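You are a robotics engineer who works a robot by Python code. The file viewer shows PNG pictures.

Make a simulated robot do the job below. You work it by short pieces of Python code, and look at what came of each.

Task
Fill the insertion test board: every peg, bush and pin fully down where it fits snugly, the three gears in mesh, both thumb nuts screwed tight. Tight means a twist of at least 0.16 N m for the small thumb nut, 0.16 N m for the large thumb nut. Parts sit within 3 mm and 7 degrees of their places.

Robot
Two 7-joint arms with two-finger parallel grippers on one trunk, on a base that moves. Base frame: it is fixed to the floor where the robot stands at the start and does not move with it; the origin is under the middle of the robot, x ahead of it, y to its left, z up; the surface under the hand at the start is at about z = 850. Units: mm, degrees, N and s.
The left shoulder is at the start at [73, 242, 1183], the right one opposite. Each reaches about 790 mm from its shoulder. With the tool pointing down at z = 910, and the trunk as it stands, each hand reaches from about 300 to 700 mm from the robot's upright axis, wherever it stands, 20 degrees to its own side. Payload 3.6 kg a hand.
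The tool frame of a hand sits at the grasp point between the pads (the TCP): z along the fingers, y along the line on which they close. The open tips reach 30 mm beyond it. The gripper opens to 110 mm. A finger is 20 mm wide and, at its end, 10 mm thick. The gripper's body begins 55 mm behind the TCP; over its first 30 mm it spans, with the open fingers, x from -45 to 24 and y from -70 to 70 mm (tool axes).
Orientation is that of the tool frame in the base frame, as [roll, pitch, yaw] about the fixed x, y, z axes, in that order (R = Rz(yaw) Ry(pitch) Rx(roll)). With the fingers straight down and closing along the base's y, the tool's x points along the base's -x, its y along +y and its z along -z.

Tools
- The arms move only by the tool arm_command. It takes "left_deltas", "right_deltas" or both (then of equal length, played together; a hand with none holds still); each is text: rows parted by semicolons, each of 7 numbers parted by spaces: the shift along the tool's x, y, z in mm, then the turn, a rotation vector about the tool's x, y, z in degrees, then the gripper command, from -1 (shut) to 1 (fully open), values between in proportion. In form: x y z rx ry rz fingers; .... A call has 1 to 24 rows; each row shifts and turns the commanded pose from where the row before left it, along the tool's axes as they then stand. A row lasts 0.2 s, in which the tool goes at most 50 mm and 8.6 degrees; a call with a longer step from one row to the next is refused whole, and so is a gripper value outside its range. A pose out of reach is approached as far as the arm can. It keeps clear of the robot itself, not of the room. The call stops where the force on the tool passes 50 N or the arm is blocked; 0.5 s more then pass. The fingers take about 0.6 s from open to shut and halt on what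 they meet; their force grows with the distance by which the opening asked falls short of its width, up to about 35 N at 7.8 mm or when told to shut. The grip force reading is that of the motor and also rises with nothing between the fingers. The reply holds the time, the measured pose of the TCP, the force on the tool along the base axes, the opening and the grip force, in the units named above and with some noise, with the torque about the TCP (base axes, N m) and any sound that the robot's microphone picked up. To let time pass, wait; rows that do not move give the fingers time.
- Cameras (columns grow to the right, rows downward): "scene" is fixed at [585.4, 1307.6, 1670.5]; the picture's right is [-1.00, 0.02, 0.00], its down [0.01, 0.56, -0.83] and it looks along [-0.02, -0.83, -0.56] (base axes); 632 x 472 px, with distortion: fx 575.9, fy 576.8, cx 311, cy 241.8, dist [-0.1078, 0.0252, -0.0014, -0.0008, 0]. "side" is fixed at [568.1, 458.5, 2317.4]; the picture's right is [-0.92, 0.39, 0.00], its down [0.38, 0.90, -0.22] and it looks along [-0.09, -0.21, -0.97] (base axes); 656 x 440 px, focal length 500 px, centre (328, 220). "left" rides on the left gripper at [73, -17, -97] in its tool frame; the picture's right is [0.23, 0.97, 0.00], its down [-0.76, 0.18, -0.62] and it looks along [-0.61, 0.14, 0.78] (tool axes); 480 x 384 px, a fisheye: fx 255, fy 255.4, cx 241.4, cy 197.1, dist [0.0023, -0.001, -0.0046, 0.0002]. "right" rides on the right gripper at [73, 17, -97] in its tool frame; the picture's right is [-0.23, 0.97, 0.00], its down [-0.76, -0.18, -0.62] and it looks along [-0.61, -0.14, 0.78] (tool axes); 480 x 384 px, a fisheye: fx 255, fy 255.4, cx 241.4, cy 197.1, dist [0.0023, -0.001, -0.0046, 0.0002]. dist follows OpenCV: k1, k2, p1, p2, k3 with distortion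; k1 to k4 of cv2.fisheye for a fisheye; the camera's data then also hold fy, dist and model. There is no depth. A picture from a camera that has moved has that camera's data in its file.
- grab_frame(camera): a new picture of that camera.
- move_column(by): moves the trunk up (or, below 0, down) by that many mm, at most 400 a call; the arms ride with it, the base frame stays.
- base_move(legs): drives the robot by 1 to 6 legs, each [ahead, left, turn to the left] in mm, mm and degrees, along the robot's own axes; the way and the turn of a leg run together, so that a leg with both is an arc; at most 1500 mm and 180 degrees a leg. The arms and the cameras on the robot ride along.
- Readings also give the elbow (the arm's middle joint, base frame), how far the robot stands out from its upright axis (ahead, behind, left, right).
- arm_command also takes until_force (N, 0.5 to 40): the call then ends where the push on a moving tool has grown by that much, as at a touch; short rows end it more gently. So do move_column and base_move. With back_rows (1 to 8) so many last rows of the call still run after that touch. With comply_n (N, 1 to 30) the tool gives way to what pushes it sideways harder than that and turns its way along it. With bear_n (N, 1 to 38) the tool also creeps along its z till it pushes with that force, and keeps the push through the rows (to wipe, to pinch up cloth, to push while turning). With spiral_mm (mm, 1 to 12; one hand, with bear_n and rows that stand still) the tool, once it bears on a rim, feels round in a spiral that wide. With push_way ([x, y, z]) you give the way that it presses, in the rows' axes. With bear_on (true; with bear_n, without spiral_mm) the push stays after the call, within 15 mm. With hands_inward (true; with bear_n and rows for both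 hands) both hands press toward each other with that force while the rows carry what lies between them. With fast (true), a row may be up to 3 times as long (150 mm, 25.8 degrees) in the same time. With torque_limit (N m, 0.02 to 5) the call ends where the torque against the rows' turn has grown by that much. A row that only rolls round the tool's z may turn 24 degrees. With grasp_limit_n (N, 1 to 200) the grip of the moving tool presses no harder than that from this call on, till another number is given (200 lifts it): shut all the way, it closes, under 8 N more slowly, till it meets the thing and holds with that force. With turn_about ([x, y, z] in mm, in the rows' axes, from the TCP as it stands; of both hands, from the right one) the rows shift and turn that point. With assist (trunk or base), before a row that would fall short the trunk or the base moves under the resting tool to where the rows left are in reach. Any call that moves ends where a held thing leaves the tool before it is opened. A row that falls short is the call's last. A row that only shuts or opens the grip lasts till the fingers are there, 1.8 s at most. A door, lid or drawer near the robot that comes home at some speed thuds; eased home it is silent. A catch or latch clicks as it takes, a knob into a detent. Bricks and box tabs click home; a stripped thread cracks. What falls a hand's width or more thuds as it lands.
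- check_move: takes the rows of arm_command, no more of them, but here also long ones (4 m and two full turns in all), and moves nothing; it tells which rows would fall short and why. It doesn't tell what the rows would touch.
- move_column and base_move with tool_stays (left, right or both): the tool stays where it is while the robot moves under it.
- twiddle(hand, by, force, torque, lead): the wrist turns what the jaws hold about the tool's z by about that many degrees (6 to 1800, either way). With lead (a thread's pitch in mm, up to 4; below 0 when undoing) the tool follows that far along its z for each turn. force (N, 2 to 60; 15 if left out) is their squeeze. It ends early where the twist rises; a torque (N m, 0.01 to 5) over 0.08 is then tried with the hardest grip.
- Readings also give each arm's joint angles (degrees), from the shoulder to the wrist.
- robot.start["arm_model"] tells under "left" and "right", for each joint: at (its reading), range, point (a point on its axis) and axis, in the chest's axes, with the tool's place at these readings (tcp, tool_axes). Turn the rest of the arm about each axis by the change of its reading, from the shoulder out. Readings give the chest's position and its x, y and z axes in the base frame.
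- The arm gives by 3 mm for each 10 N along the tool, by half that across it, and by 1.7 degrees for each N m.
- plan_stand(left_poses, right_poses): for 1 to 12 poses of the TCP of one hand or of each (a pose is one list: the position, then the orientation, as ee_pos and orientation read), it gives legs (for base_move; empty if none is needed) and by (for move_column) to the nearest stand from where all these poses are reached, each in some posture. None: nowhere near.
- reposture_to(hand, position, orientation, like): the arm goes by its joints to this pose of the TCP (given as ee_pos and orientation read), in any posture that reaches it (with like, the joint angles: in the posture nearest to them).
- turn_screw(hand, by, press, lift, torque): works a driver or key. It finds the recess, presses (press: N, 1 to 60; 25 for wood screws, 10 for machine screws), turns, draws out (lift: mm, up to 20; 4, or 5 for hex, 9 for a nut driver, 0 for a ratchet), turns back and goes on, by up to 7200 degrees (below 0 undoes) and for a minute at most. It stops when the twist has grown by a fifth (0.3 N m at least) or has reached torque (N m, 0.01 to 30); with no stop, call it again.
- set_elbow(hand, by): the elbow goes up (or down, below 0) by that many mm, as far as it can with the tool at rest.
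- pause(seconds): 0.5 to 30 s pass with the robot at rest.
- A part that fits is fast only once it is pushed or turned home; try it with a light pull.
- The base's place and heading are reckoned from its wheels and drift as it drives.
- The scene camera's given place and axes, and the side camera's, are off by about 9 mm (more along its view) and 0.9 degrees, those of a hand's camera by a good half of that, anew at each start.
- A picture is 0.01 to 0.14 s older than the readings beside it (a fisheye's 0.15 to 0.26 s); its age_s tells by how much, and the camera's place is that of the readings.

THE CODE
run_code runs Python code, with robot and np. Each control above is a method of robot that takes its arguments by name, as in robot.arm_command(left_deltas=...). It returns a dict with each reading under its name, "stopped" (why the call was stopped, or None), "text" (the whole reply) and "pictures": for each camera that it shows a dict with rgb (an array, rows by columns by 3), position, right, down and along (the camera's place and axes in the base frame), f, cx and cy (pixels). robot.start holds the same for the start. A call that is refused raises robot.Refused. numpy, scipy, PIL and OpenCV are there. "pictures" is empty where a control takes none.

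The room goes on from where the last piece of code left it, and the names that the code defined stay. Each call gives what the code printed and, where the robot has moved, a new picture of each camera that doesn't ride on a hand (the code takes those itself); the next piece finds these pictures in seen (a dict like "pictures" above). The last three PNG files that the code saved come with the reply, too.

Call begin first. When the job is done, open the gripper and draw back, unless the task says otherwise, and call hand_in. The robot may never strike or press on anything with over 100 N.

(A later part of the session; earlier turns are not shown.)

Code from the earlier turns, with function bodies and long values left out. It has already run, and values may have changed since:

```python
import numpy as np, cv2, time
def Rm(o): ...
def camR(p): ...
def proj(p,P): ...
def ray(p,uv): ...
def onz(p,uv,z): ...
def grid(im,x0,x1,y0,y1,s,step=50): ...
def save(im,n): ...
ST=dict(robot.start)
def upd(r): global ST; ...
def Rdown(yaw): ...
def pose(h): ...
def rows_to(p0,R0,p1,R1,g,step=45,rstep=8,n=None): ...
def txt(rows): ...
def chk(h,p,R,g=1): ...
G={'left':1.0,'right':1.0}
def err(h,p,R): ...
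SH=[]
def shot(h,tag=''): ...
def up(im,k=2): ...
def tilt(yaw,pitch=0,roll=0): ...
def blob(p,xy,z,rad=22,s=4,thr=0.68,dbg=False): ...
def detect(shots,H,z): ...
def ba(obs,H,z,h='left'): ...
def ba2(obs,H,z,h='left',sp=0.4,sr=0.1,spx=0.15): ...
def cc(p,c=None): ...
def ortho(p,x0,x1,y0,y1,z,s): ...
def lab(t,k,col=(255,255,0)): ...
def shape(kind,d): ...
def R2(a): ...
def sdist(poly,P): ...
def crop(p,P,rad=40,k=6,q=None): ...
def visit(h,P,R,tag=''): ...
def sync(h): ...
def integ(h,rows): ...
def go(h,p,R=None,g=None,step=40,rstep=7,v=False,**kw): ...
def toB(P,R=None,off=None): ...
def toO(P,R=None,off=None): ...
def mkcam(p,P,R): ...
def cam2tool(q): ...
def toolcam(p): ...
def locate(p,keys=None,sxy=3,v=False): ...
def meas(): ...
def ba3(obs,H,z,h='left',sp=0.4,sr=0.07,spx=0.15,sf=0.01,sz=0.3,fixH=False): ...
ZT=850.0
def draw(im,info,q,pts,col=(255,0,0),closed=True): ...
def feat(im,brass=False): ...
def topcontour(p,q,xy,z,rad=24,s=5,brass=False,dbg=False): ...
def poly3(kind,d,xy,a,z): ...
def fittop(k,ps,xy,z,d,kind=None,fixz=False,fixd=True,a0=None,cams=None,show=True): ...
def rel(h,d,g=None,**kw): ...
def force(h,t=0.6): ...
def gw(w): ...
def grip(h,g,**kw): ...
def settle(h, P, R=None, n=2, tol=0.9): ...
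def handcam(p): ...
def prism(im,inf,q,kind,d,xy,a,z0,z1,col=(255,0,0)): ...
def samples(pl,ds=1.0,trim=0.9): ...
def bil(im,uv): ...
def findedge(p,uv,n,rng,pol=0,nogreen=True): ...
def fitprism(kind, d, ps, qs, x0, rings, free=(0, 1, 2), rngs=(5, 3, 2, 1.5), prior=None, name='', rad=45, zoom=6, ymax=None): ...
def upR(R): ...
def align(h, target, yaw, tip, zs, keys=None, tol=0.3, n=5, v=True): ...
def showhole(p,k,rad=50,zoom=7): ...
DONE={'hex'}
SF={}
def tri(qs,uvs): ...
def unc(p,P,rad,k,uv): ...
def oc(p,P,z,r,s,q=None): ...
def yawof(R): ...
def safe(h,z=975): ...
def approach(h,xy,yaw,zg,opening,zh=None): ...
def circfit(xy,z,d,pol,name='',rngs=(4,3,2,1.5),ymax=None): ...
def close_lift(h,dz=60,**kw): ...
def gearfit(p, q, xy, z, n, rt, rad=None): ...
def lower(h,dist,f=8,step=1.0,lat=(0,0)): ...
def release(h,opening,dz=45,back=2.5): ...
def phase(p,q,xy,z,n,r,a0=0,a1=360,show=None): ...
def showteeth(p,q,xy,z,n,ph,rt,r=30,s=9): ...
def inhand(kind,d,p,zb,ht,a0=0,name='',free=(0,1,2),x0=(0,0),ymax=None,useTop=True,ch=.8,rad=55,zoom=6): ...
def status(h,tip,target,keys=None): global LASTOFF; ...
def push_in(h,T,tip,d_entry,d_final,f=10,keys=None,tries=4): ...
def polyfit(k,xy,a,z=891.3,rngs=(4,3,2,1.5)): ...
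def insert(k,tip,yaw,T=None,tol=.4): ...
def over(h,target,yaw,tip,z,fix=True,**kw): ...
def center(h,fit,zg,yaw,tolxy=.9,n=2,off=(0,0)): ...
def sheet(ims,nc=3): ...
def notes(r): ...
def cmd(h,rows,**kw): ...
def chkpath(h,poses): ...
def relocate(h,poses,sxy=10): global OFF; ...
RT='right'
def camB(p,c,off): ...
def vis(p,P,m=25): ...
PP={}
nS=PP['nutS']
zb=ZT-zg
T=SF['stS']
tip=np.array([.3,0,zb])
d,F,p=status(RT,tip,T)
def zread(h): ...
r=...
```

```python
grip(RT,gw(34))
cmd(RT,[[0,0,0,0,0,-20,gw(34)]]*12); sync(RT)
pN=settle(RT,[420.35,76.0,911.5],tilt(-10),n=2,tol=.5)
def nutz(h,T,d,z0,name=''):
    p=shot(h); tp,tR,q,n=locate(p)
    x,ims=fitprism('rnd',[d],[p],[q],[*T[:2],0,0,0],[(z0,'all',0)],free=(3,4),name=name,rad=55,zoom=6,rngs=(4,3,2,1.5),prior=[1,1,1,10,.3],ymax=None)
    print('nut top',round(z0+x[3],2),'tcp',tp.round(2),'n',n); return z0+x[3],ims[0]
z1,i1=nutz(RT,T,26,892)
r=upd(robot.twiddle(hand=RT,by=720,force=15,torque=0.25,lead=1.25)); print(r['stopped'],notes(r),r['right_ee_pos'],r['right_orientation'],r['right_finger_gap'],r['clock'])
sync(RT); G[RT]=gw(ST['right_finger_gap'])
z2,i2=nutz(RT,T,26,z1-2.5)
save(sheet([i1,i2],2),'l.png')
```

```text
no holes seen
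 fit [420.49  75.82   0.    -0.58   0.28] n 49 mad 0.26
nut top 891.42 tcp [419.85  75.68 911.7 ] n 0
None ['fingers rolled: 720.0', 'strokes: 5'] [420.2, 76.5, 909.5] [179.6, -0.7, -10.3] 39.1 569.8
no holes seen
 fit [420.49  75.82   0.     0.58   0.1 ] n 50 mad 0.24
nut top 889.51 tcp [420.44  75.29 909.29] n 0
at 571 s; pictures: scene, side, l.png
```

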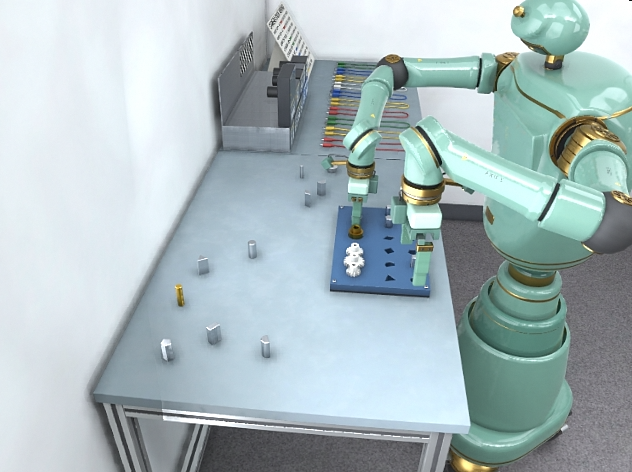

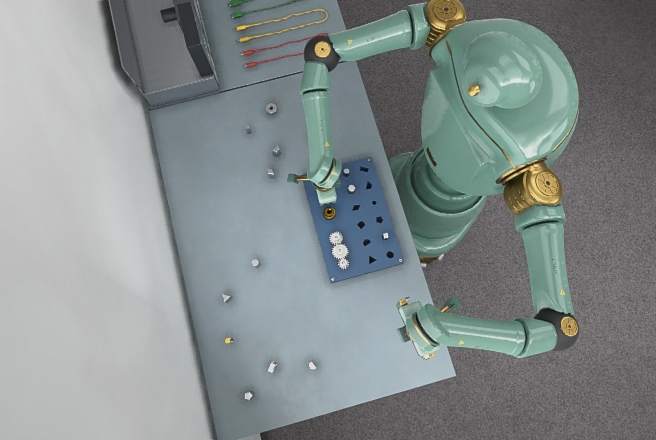

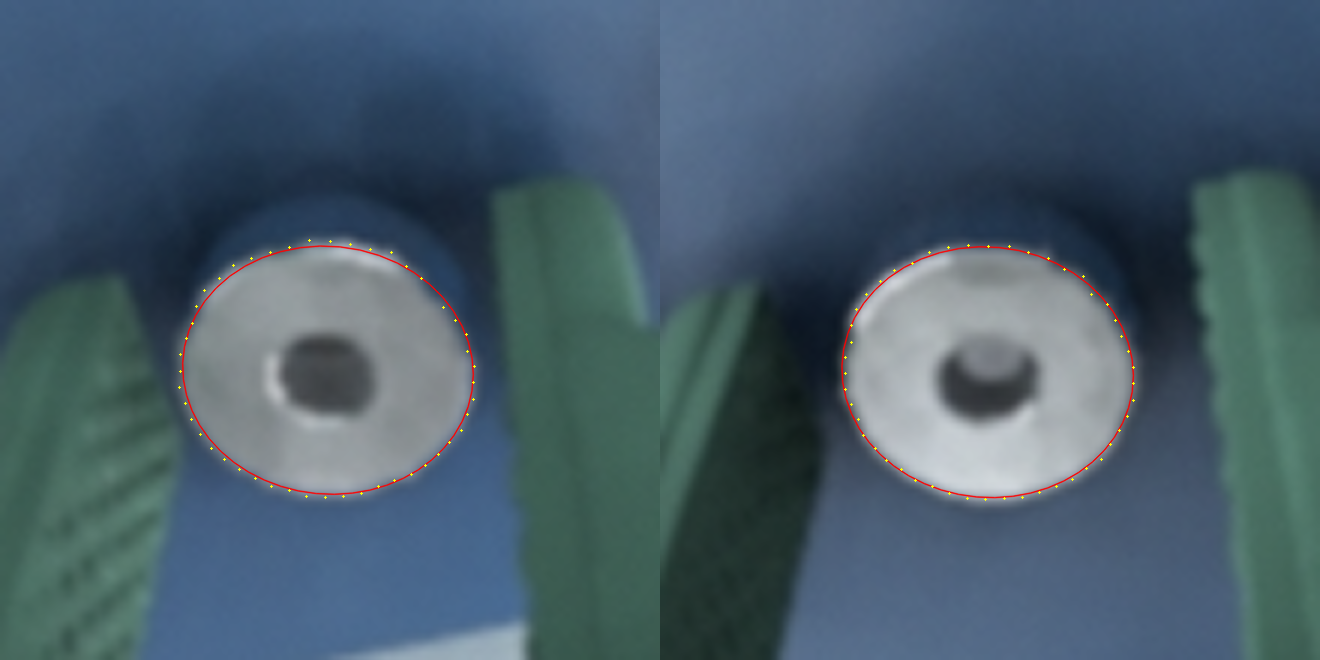

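```python
r=upd(robot.twiddle(hand=RT,by=1500,force=15,torque=0.25,lead=1.25)); print(r['stopped'],notes(r),r['right_ee_pos'],r['right_orientation'],r['right_finger_gap'],r['clock'])
sync(RT); G[RT]=gw(ST['right_finger_gap'])
z2,i2=nutz(RT,T,26,885.5)
save(i2,'l.png')
```

```text
the twist at the wrist rose to the torque asked for ['fingers rolled: 484.0', 'strokes: 6', 'stopped: the twist at the wrist rose to the torque asked for'] [419.8, 78.3, 908.1] [179.2, -0.4, 40.0] 39.4 613.2
 fit [420.49  75.82   0.     2.73   0.03] n 49 mad 0.4
nut top 888.23 tcp [419.56  76.94 907.88] n 3
at 614 s; pictures: scene, side, l.png
```

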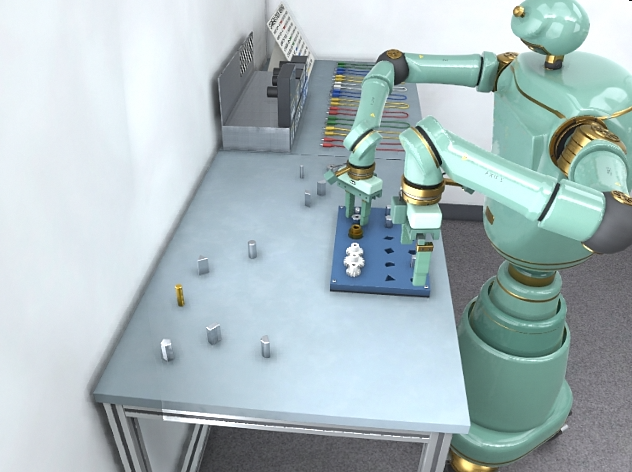

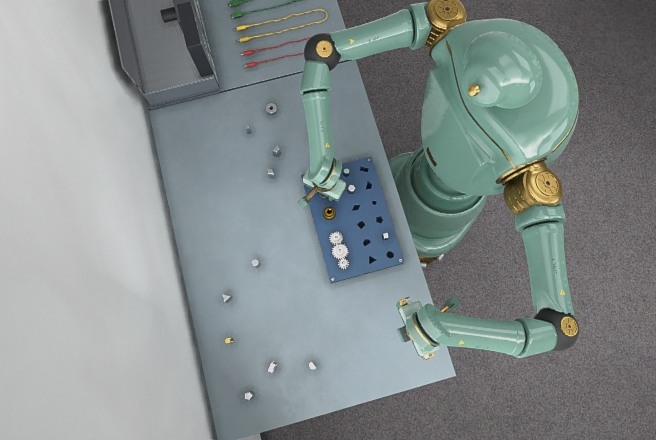

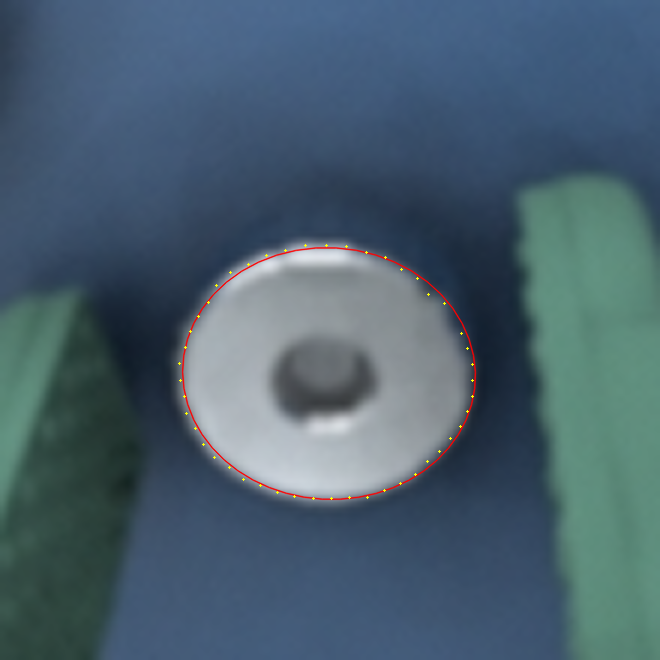

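```python
rel(RT,[0,0,40],step=10); go(RT,[420,76,955],tilt(-140),g=1); sync(RT)
print(ST['right_joint angles'])
NV=[]
for P,R in [([425,76,945],tilt(-140)),([420,70,945],tilt(-80)),([410,76,945],tilt(-25)),([410,70,945],tilt(25))]:
    p=visit(RT,P,R)
    if p: locate(p,v=True); NV.append(p)
x,ims=fitprism('rnd',[26],NV,[p['q_b'] for p in NV],[*T[:2],0,0,0],[(887,'all',0)],free=(0,1,3,4),name='nutS',rad=35,zoom=6,rngs=(3,2,1.5)); print('top edge',887+x[3])
old=[p for p in SH if p['h']==RT and p['i']>183 and abs(p['tp'][0]-574)<5 and abs(p['tp'][1]+130)<5 and p['gap']>40]+[SH[i] for i in(181,182,183)]
x,i2=fitprism('rnd',[26],old,[cc(p) for p in old],[*nS[:2],0,0,0],[(864,'all',0)],free=(0,1,3,4),name='table',rad=35,zoom=6,rngs=(3,2,1.5)); print('on table',864+x[3],len(old))
save(sheet(ims,4),'l.png')
```

```text
[106.1, 13.1, -108.1, 88.8, -107.8, 88.1, 7.6]
locate ['half', 'sqL', 'pent'] corr [ 0.03 -0.59  0.19  0.04 -0.   -0.  ] res 0.05
locate ['rect', 'dia', 'rndS', 'trap'] corr [ 0.34 -0.03  0.37  0.06  0.06  0.15] res 0.1
no holes seen
locate ['half', 'dia', 'sqL', 'pent'] corr [ 0.65 -0.75  0.39 -0.   -0.02  0.02] res 0.1
nutS fit [420.25  75.85   0.     0.87   0.18] n 196 mad 0.24
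top edge 887.868212090665
table fit [ 573.35 -128.79    0.      2.44   -0.01] n 424 mad 0.37
on table 866.4425556092792 9
at 625 s; pictures: scene, side, l.png
```

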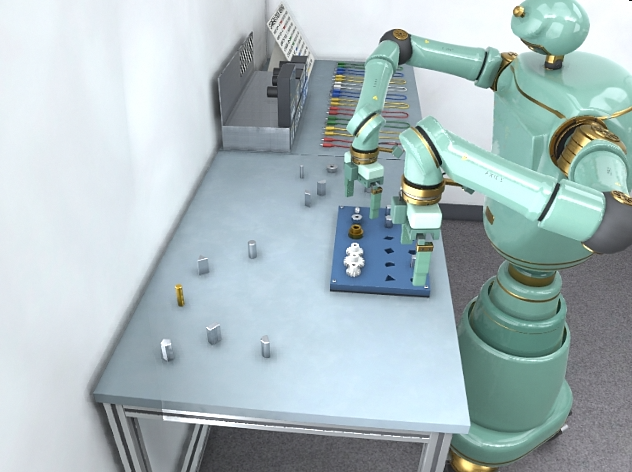

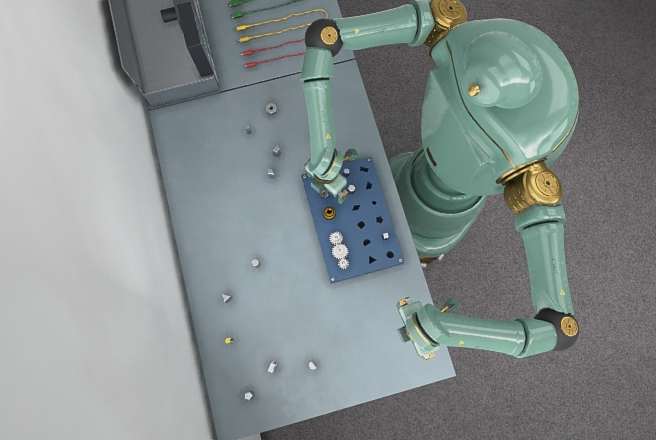

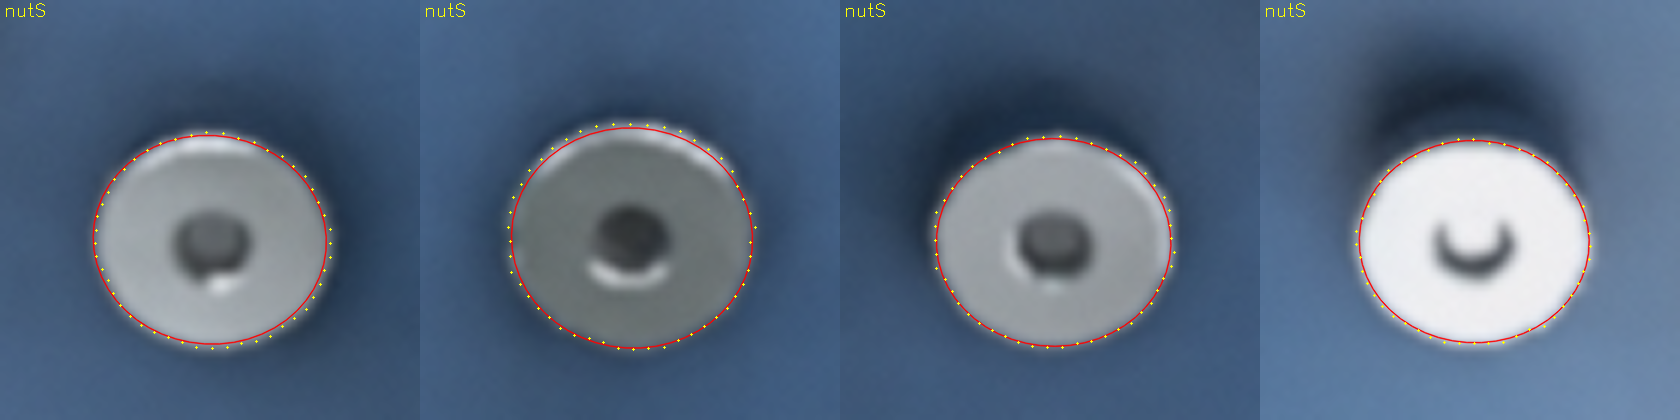

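```python
def touch(h,xy,zsurf,yaw,hi=950):
    go(h,[*xy[:2],hi],tilt(yaw),g=-1); sync(h); go(h,[*xy[:2],zsurf+30+7],tilt(yaw),step=15,until_force=3)
    zs=[]
    for i in range(3):
        r=rel(h,[0,0,-12 if i==0 else -6],step=.7,until_force=3); p=shot(h); zs.append(cam2tool(cc(p))[0][2]-30)
        if i<2: rel(h,[0,0,3])
    go(h,[*xy[:2],hi],step=15); print('touch',np.round(zs,2),np.mean(zs).round(2)); return np.mean(zs)
import io,contextlib
def quiet(f,*a,**k):
    b=io.StringIO()
    with contextlib.redirect_stdout(b): o=f(*a,**k)
    print('\n'.join(l for l in b.getvalue().split('\n') if l and not l.startswith('STOPPED: stopped in row'))); return o
t1=quiet(touch,RT,toO([420.4,75.8,0]),888,-10)
t2=quiet(touch,RT,[380,60],872,-10)
safe(RT,975); go(RT,[440,-200,975],tilt(-40))
t3=quiet(touch,RT,PP['nutL'],866,-40)
t4=quiet(touch,RT,[420,-220],850,-40)
print(t1-t2,t3-t4)
```

```text
touch [888.09 887.86 887.92] 887.96
touch [872.22 871.93 872.02] 872.06
touch [866.47 865.81 866.45] 866.24
touch [849.89 850.04 849.73] 849.89
15.896781025585597 16.354941708843626
at 687 s; pictures: scene, side
```

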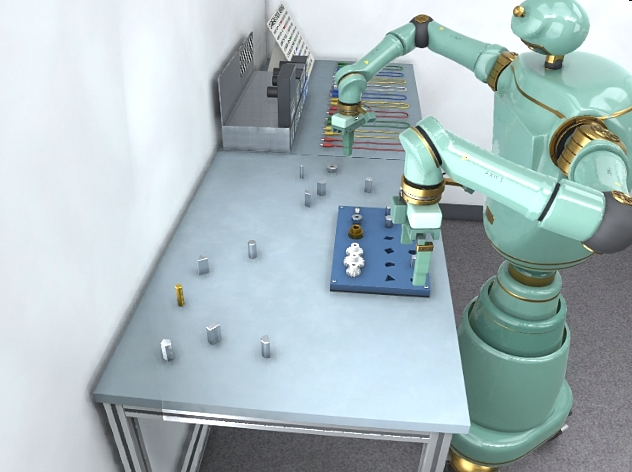

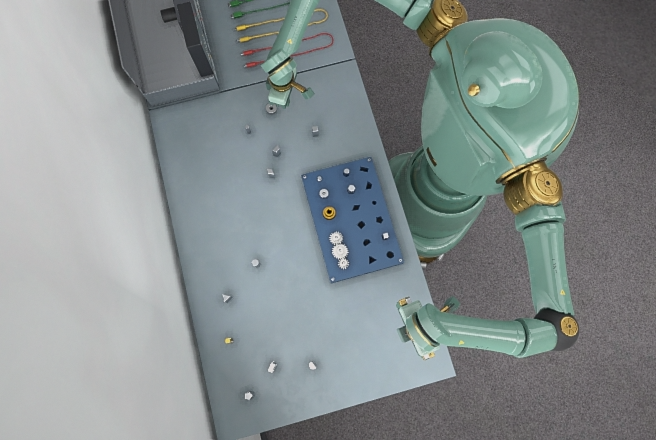

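```python
nL=PP['nutL']
pa=approach(RT,nL,-40,883.5,54)
p,ims,xy=center(RT,circfit(nL[:2]+[-.6,.6],865.5,34,0,'nutL'),883.5,-40,tolxy=.6)
zg,p4=close_lift(RT,dz=80); zb=ZT-zg
x,i2=inhand('rnd',[34],p4,zb,16,name='nutL',free=(0,1,4),rad=60,zoom=5); save(sheet(ims+i2,2),'r.png')
```

```text
nutL fit [ 461.77 -249.76    0.      0.      0.04] n 51 mad 0.17
 centre [ -1.63   1.36 -61.21]
nutL fit [ 462.45 -249.45    0.      0.      0.22] n 51 mad 0.16
 centre [ 1.42 -1.76 -1.61]
nutL fit [ 462.19 -248.96    0.      0.      0.12] n 51 mad 0.14
 centre [-0.36  0.49  0.44]
gap 33.0 grip 35.4 F [-0.39 -0.11  0.88] zg 882.94
gap 33.0
nutL fit [ 0.15 -0.04  0.    0.   -0.66] n 49 mad 0.17
at 699 s; pictures: scene, side, r.png
```

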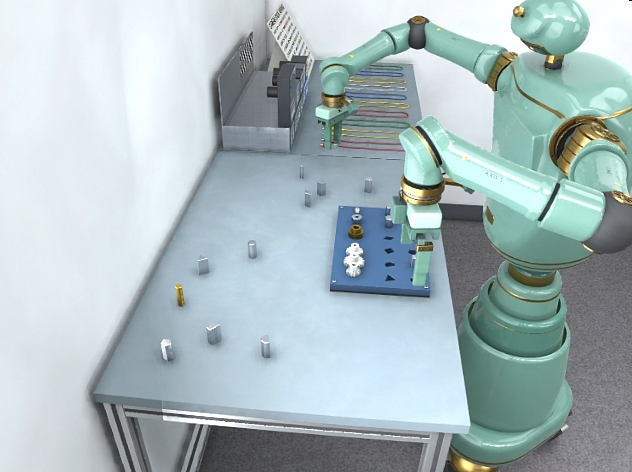

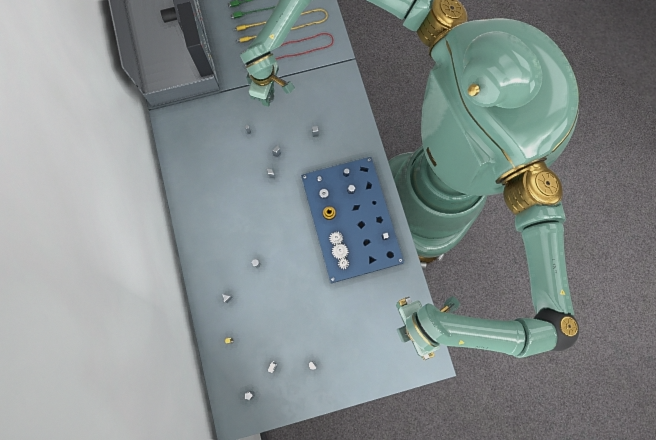

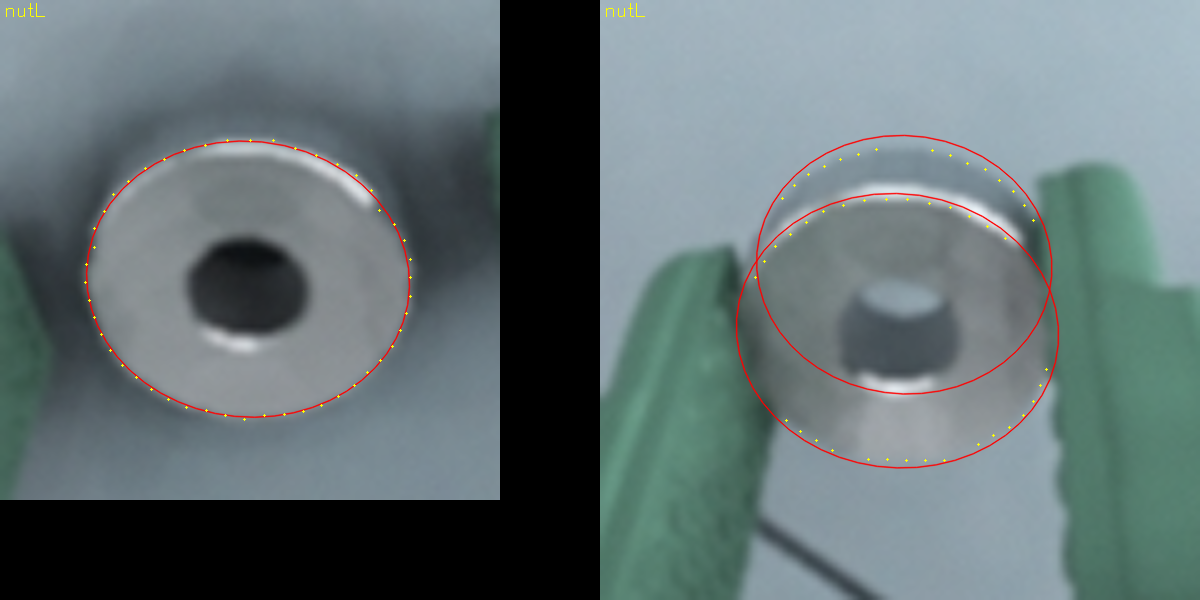

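```python
tip=np.array([-.7,0,zb]); T=SF['stL']; yaw=15
go(RT,[430,-100,975],tilt(-10)); over(RT,T,yaw,tip,925); over(RT,T,yaw,tip,895,step=12)
pa,tp,tR,e=align(RT,T,yaw,tip,886.5,tol=.35,n=4); print(ST['right_joint angles'],ST.get("right joints allow a turn about the tool's z of"))
r=lower(RT,12,5,step=.7); d,F,p=status(RT,tip,T)
r=lower(RT,6,7,step=.5); d,F,p=status(RT,tip,T)
save(up(p['rgb']),'l.png')
```

```text
align 1 [  0.78   0.67 -10.1 ] [-0.06 -0.04  0.03]
 align 1 [-1.18 -1.63  0.71] [-0.   -0.02 -0.06]
 align 1 [0.43 0.27 0.66] [-0.   -0.03  0.04]
 align 1 [0.08 0.46 1.  ] [-0.03 -0.    0.03]
 align 1 [-0.01  0.52  1.  ] [-0.03 -0.    0.04]
[108.5, 19.1, -117.2, 95.2, -103.7, 77.3, -144.8] [350.0, -20.0]
STOPPED: stopped in row 13 (right hand): the force on the tool changed by as much as
depth -7.6 off [-0.23  0.29] F [-1.85 -0.53 -1.29] M [-0.04, 0.08, -0.01] gap 33.0 n 1
STOPPED: stopped in row 9 (right hand): the force on the tool changed by as much as 
depth -7.5 off [-0.24  0.31] F [-1.29 -0.52  1.33] M [-0.01, 0.07, -0.06] gap 32.7 n 1
at 714 s; pictures: scene, side, l.png
```

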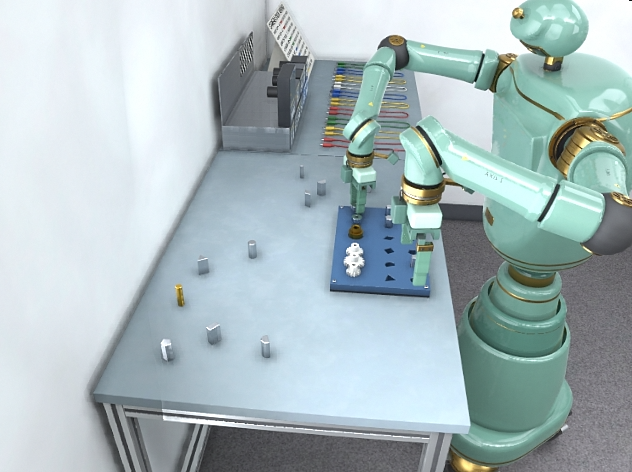

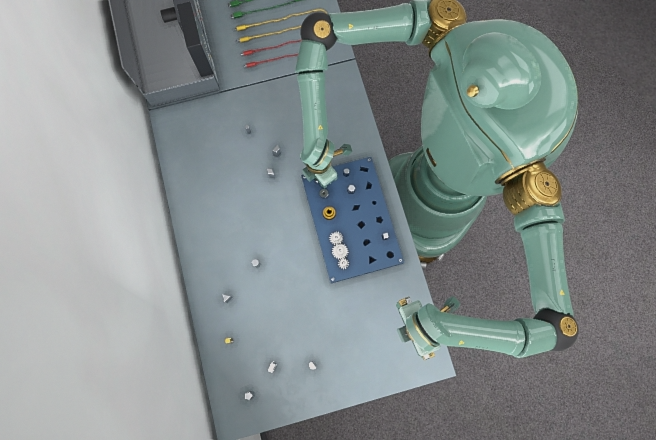

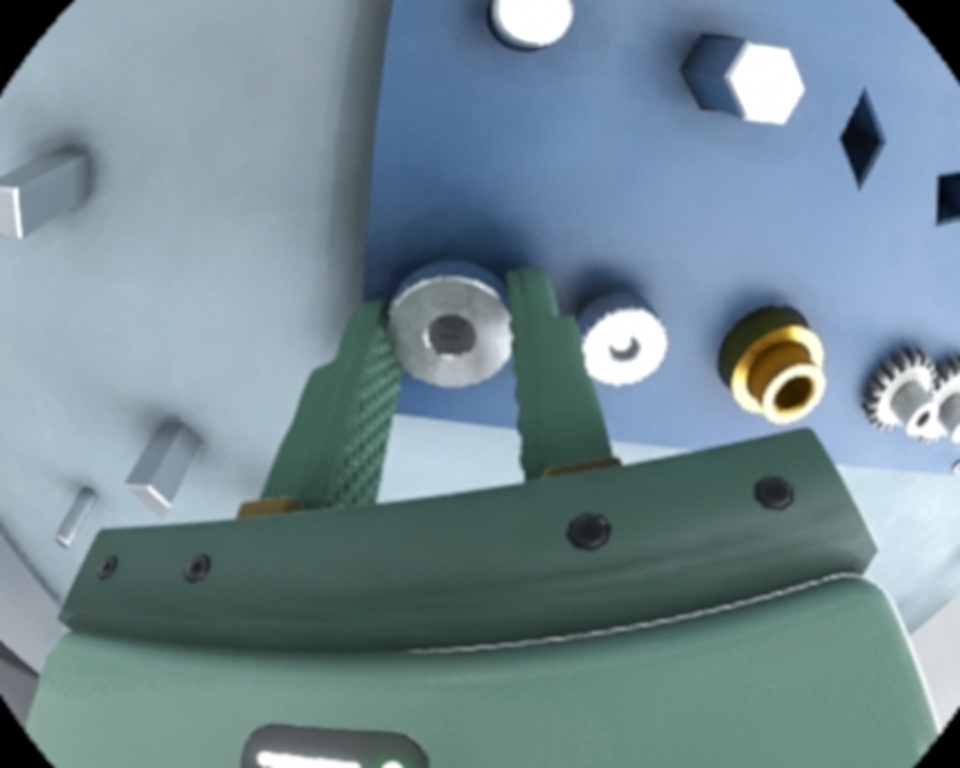

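```python
rel(RT,[-.3,-.1,0]); pts=[zread(RT)]; print(pts[0])
for i in range(3):
    r=cmd(RT,[[0,0,0,0,0,10,-1]]*9,bear_n=4,torque_limit=0.15,turn_about=[.7,0,0]); F=force(RT); pts.append(zread(RT))
    print(pts[-1],round(yawof(pose(RT)[1]),1),'F',F,'M',ST['right_moment'],ST['right_joint angles'][6])
    if r['stopped']: print(r['text']); break
for i in range(3):
    rel(RT,[0,0,1.0]); print(force(RT),zread(RT))
rel(RT,[0,0,-1.5]); print(force(RT)); AX=np.mean(pts,0); print(AX,toO([*T[:2],0]))
```

```text
[413.55  26.83 912.26]
[413.73  25.16 912.47] -74.9 F [0.9  2.69 2.94] M [0.0, 0.07, 0.05] -56.1
[413.18  27.08 912.18] -164.9 F [1.01 3.51 0.75] M [0.02, -0.04, 0.04] 30.7
[413.45  27.41 911.24] 105.1 F [1.43 2.4  3.3 ] M [-0.03, 0.05, 0.02] 114.2
[ 1.63  0.54 -1.09] [413.5   27.48 911.27]
[ 1.29 -0.58 -3.95] [413.49  27.48 911.27]
[ 1.25  2.37 -7.21] [413.45  27.42 911.3 ]
[ 1.42  2.24 -2.  ]
[413.4775  26.62   912.0375] [413.82697927  26.57663269   0.        ]
at 731 s; pictures: scene, side
```

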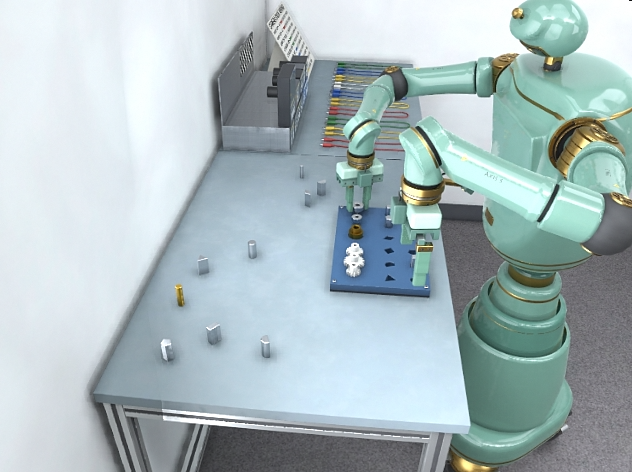

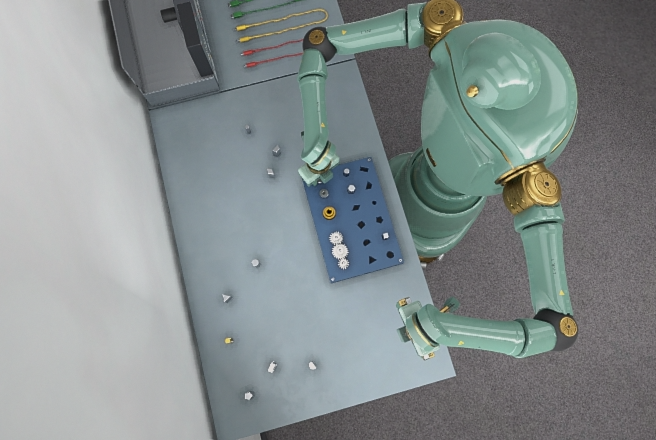

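```python
def stroke(AX,z,op,tl=0.12,gl=12):
    grip(RT,gw(op))
    back=ST['right_joint angles'][6]+145; n=int(np.ceil(back/18))
    cmd(RT,[[0,0,0,0,0,-back/n,gw(op)]]*n); sync(RT)
    settle(RT,[AX[0],AX[1],z],tilt(round(yawof(pose(RT)[1]))),n=1,tol=.7)
    grip(RT,-1,grasp_limit_n=gl); z0=zread(RT); F=force(RT); y0=ST['right_joint angles'][6]
    r=cmd(RT,[[0,0,0,0,0,11.25,-1]]*24,bear_n=3,torque_limit=tl); F=force(RT); z1=zread(RT)
    print('z',z0,'->',z1,'turned',round(ST['right_joint angles'][6]-y0),'F',F,'M',ST['right_moment'],'gap',ST['right_finger_gap'],ST['right_finger_force'])
    return r,z1[2]
zc=911.3
for i in range(3):
    r,zc=stroke(AX,max(zc,906),41)
    if r['stopped']: print(r['stopped']); break
```

```text
z [413.91  27.06 911.74] -> [413.46  26.7  910.62] turned 258 F [-2.12 -1.01  3.26] M [0.02, 0.01, 0.06] gap 33.7 9.7
z [414.9   27.08 911.96] -> [413.21  26.72 911.18] turned 259 F [-0.51  2.42  1.18] M [0.0, -0.01, -0.01] gap 33.4 10.2
z [413.62  27.42 911.08] -> [412.47  26.55 909.57] turned 260 F [1.87 2.81 1.69] M [0.03, 0.05, 0.01] gap 33.4 9.9
at 775 s; pictures: scene, side
```

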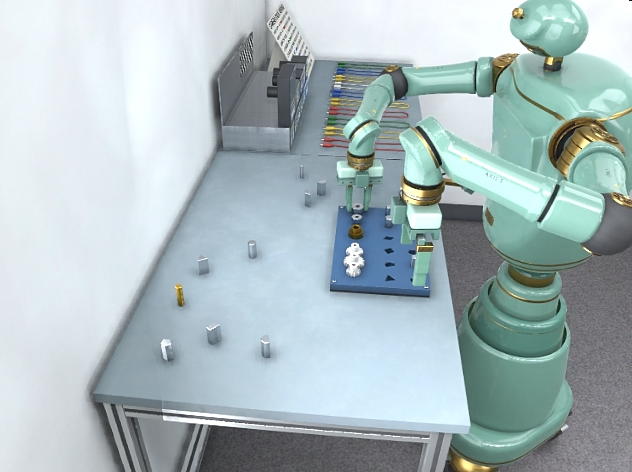

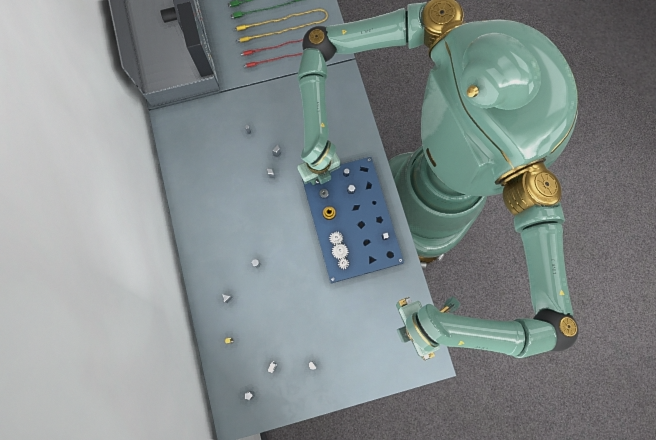

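```python
for i in range(4):
    r,zc=stroke(AX,max(zc-1,906),41)
    if r['stopped']: print(r['stopped']); break
p=shot(RT); save(up(p['rgb']),'l.png')
```

```text
z [413.63  26.54 909.97] -> [414.17  27.13 907.94] turned 260 F [ 1.47 -2.85  4.25] M [-0.09, -0.02, 0.02] gap 33.2 10.7
STOPPED: stopped in row 9 (right hand): the torque grew by the amount asked; the com
z [413.35  26.88 907.34] -> [413.48  27.02 906.02] turned 76 F [-2.48  0.67  0.42] M [-0.02, 0.08, -0.17] gap 33.2 9.2
stopped in row 9 (right hand): the torque grew by the amount asked; the commanded pose is now the measured one
at 803 s; pictures: scene, side, l.png
```

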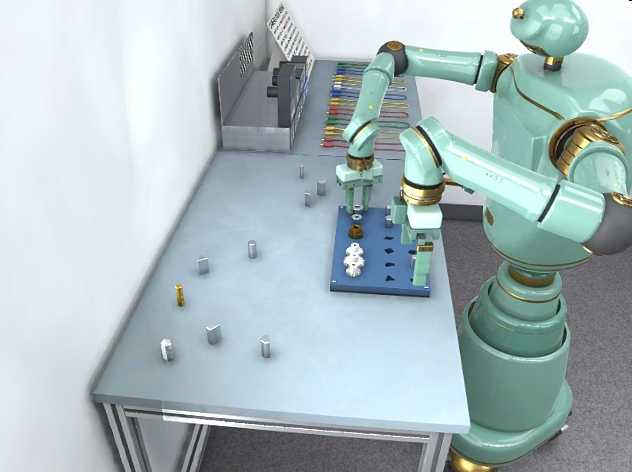

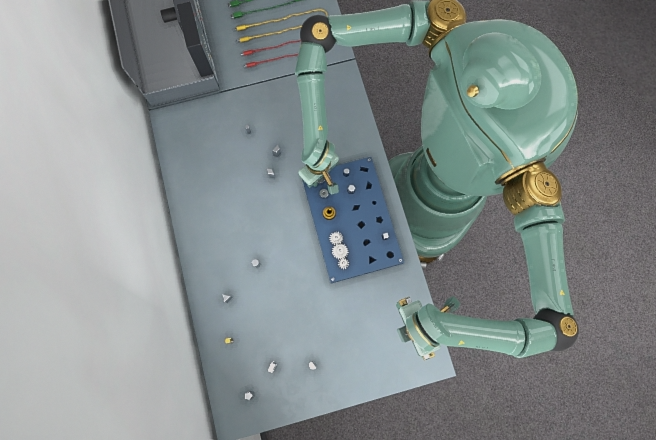

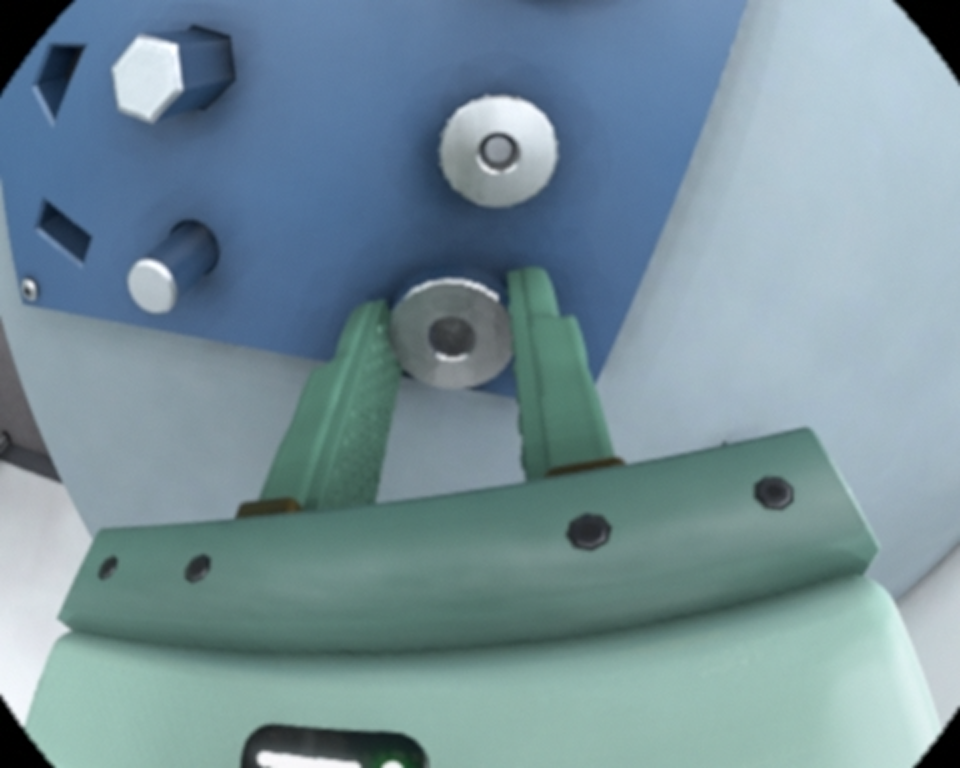

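```python
def mom(h,n=4):
    m=[]
    for i in range(n):
        r=upd(robot.pause(seconds=0.5)); m.append(r[h+'_moment'])
    return np.mean(m,0)
print(mom(RT))
grip(RT,-1,grasp_limit_n=200); print(ST['right_finger_force'],mom(RT),ST['right_orientation'])
for i in range(25):
    cmd(RT,[[0,0,0,0,0,.5,-1]]); m=mom(RT,3); print(round(yawof(pose(RT)[1]),1),m.round(3),ST['right_mean force'])
    if abs(m[2])>0.27: break
```

```text
[-0.01    0.0825 -0.155 ]
34.0 [-0.0025  0.06   -0.0775] [-179.8, 0.0, 109.4]
-70.8 [ 0.013 -0.023  0.163] [-2.11, -0.75, 0.33]
-71.1 [ 0.01  -0.023  0.19 ] [-2.39, -0.24, 0.15]
-71.7 [-0.007  0.     0.19 ] [-1.71, -0.61, 1.81]
-71.8 [-0.01  -0.01   0.197] [-1.67, -0.58, 1.64]
-72.5 [ 0.003 -0.007  0.19 ] [-1.22, -0.76, 1.15]
-73.2 [ 0.023 -0.01   0.18 ] [-2.07, -0.74, -0.07]
-73.7 [-0.007  0.02   0.203] [-2.1, -0.35, 0.24]
-74.0 [-0.03   0.197  0.18 ] [-0.49, -0.57, 1.41]
-74.5 [0.007 0.027 0.2  ] [-1.2, -0.41, 1.39]
-75.2 [ 0.007 -0.02   0.157] [-1.45, -1.09, 1.52]
-75.3 [ 0.03 -0.01  0.2 ] [-2.13, -0.44, 0.01]
-76.0 [ 0.   -0.01  0.24] [-2.71, -0.64, 0.01]
-76.5 [ 0.023 -0.037  0.217] [-2.17, -0.52, -0.26]
-77.1 [0.03  0.033 0.24 ] [-2.05, -0.86, -0.29]
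-77.7 [0.    0.033 0.237] [-1.88, -0.88, -0.25]
-78.3 [0.043 0.18  0.25 ] [-0.97, 2.46, -0.18]
-78.4 [0.027 0.207 0.177] [-0.63, 2.56, -0.25]
-79.0 [-0.01   0.217  0.253] [-0.31, -0.92, 0.05]
-79.6 [0.    0.023 0.28 ] [-1.69, -0.64, 0.25]
at 844 s; pictures: scene, side
```

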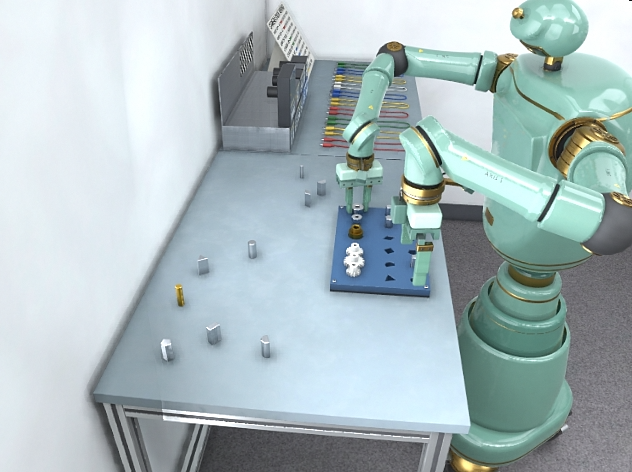

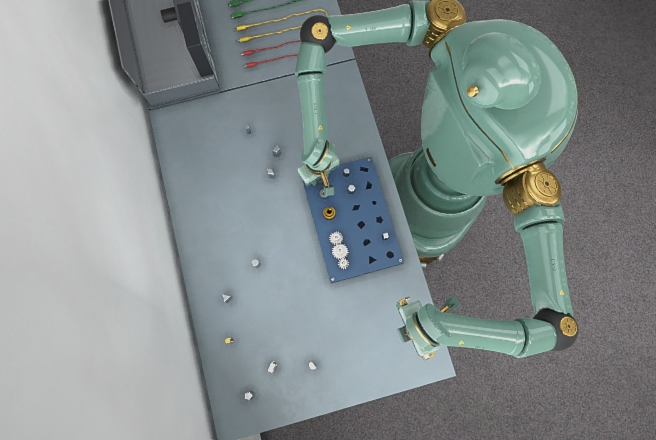

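```python
for i in range(4):
    cmd(RT,[[0,0,0,0,0,.7,-1]]); m=mom(RT,3); print(round(yawof(pose(RT)[1]),1),m.round(3))
grip(RT,gw(42)); print('free',mom(RT).round(3))
rel(RT,[0,0,35],step=10); sync(RT); DONE.add('nutL')
go(RT,[420.35,76,942],tilt(-90),g=gw(36)); settle(RT,[420.35,76,942],tilt(-90),n=1)
go(RT,[420.35,76,906.5],step=8,until_force=5); settle(RT,[420.35,76,906.5],tilt(-90),n=2,tol=.6)
print('free',mom(RT).round(3)); grip(RT,-1); print('held',mom(RT).round(3),ST['right_finger_gap'],ST['right_mean force'])
for i in range(20):
    cmd(RT,[[0,0,0,0,0,.5,-1]]); m=mom(RT,3); print(round(yawof(pose(RT)[1]),1),m.round(3),ST['right_mean force'])
    if m[2]>0.27: break
```

```text
-80.2 [0.    0.007 0.263]
-80.7 [ 0.007 -0.017  0.297]
-81.6 [ 0.003 -0.013  0.31 ]
-82.1 [ 0.013 -0.043  0.29 ]
free [ 0.012  0.002 -0.008]
free [ 0.002 -0.01   0.01 ]
held [ 0.035 -0.012  0.01 ] 24.6 [-1.99, 1.74, 0.01]
-89.9 [ 0.037  0.017 -0.013] [-2.31, 1.9, 0.14]
-90.5 [ 0.017 -0.037  0.163] [-1.54, 2.16, -0.07]
-91.3 [-0.007  0.     0.177] [-1.76, -1.15, 1.28]
-91.4 [-0.023 -0.027  0.16 ] [-2.0, -0.46, 1.36]
-92.2 [-0.013  0.04   0.18 ] [-2.25, -0.97, 0.05]
-92.4 [-0.01  -0.01   0.183] [-1.54, -0.64, 1.45]
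-92.9 [-0.003  0.017  0.22 ] [-2.13, -0.57, -0.44]
-93.2 [-0.013 -0.03   0.207] [-1.85, -1.18, 1.35]
-93.8 [-0.047  0.01   0.223] [-1.49, -0.48, 1.42]
-94.5 [-0.02   0.003  0.21 ] [-1.92, -0.78, -0.27]
-95.2 [-0.007  0.027  0.237] [-1.88, -0.38, -0.01]
-95.5 [-0.06   0.017  0.18 ] [-2.15, 0.02, 0.0]
-95.7 [-0.01  -0.013  0.23 ] [-2.29, -0.61, -0.06]
-96.2 [-0.02   0.033  0.257] [-2.43, -0.74, -0.1]
-96.8 [0.007 0.157 0.263] [-1.1, -0.88, -0.13]
-97.3 [0.01  0.04  0.257] [-1.88, -0.6, 0.23]
-97.9 [-0.02   0.027  0.273] [-1.68, -0.25, 0.07]
at 898 s; pictures: scene, side
```

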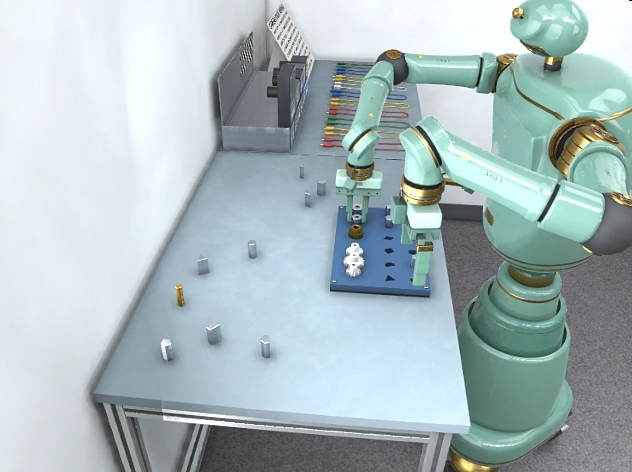

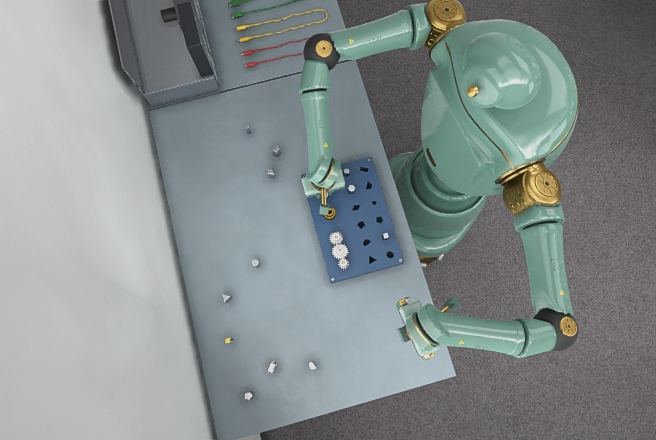

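```python
for i in range(3):
    cmd(RT,[[0,0,0,0,0,.7,-1]]); m=mom(RT,3); print(round(yawof(pose(RT)[1]),1),m.round(3))
grip(RT,gw(34)); print('free',mom(RT).round(3)); grip(RT,-1); print('held',mom(RT).round(3))
for i in range(6):
    cmd(RT,[[0,0,0,0,0,.35,-1]]); m=mom(RT,4); print(round(yawof(pose(RT)[1]),1),m.round(3))
    if m[2]>.33: break
grip(RT,gw(34))
```

```text
-98.4 [0.   0.01 0.28]
-99.0 [-0.013  0.153  0.303]
-100.2 [-0.03   0.04   0.273]
free [-0.01  -0.01   0.008]
held [-0.018 -0.002 -0.005]
-100.4 [ 0.088 -0.03   0.168]
-100.4 [ 0.082 -0.038  0.15 ]
-101.0 [-0.008  0.002  0.29 ]
-101.5 [ 0.028 -0.05   0.272]
-101.6 [-0.005 -0.073  0.258]
-102.2 [-0.01  -0.112  0.215]
at 926 s; pictures: scene, side
```

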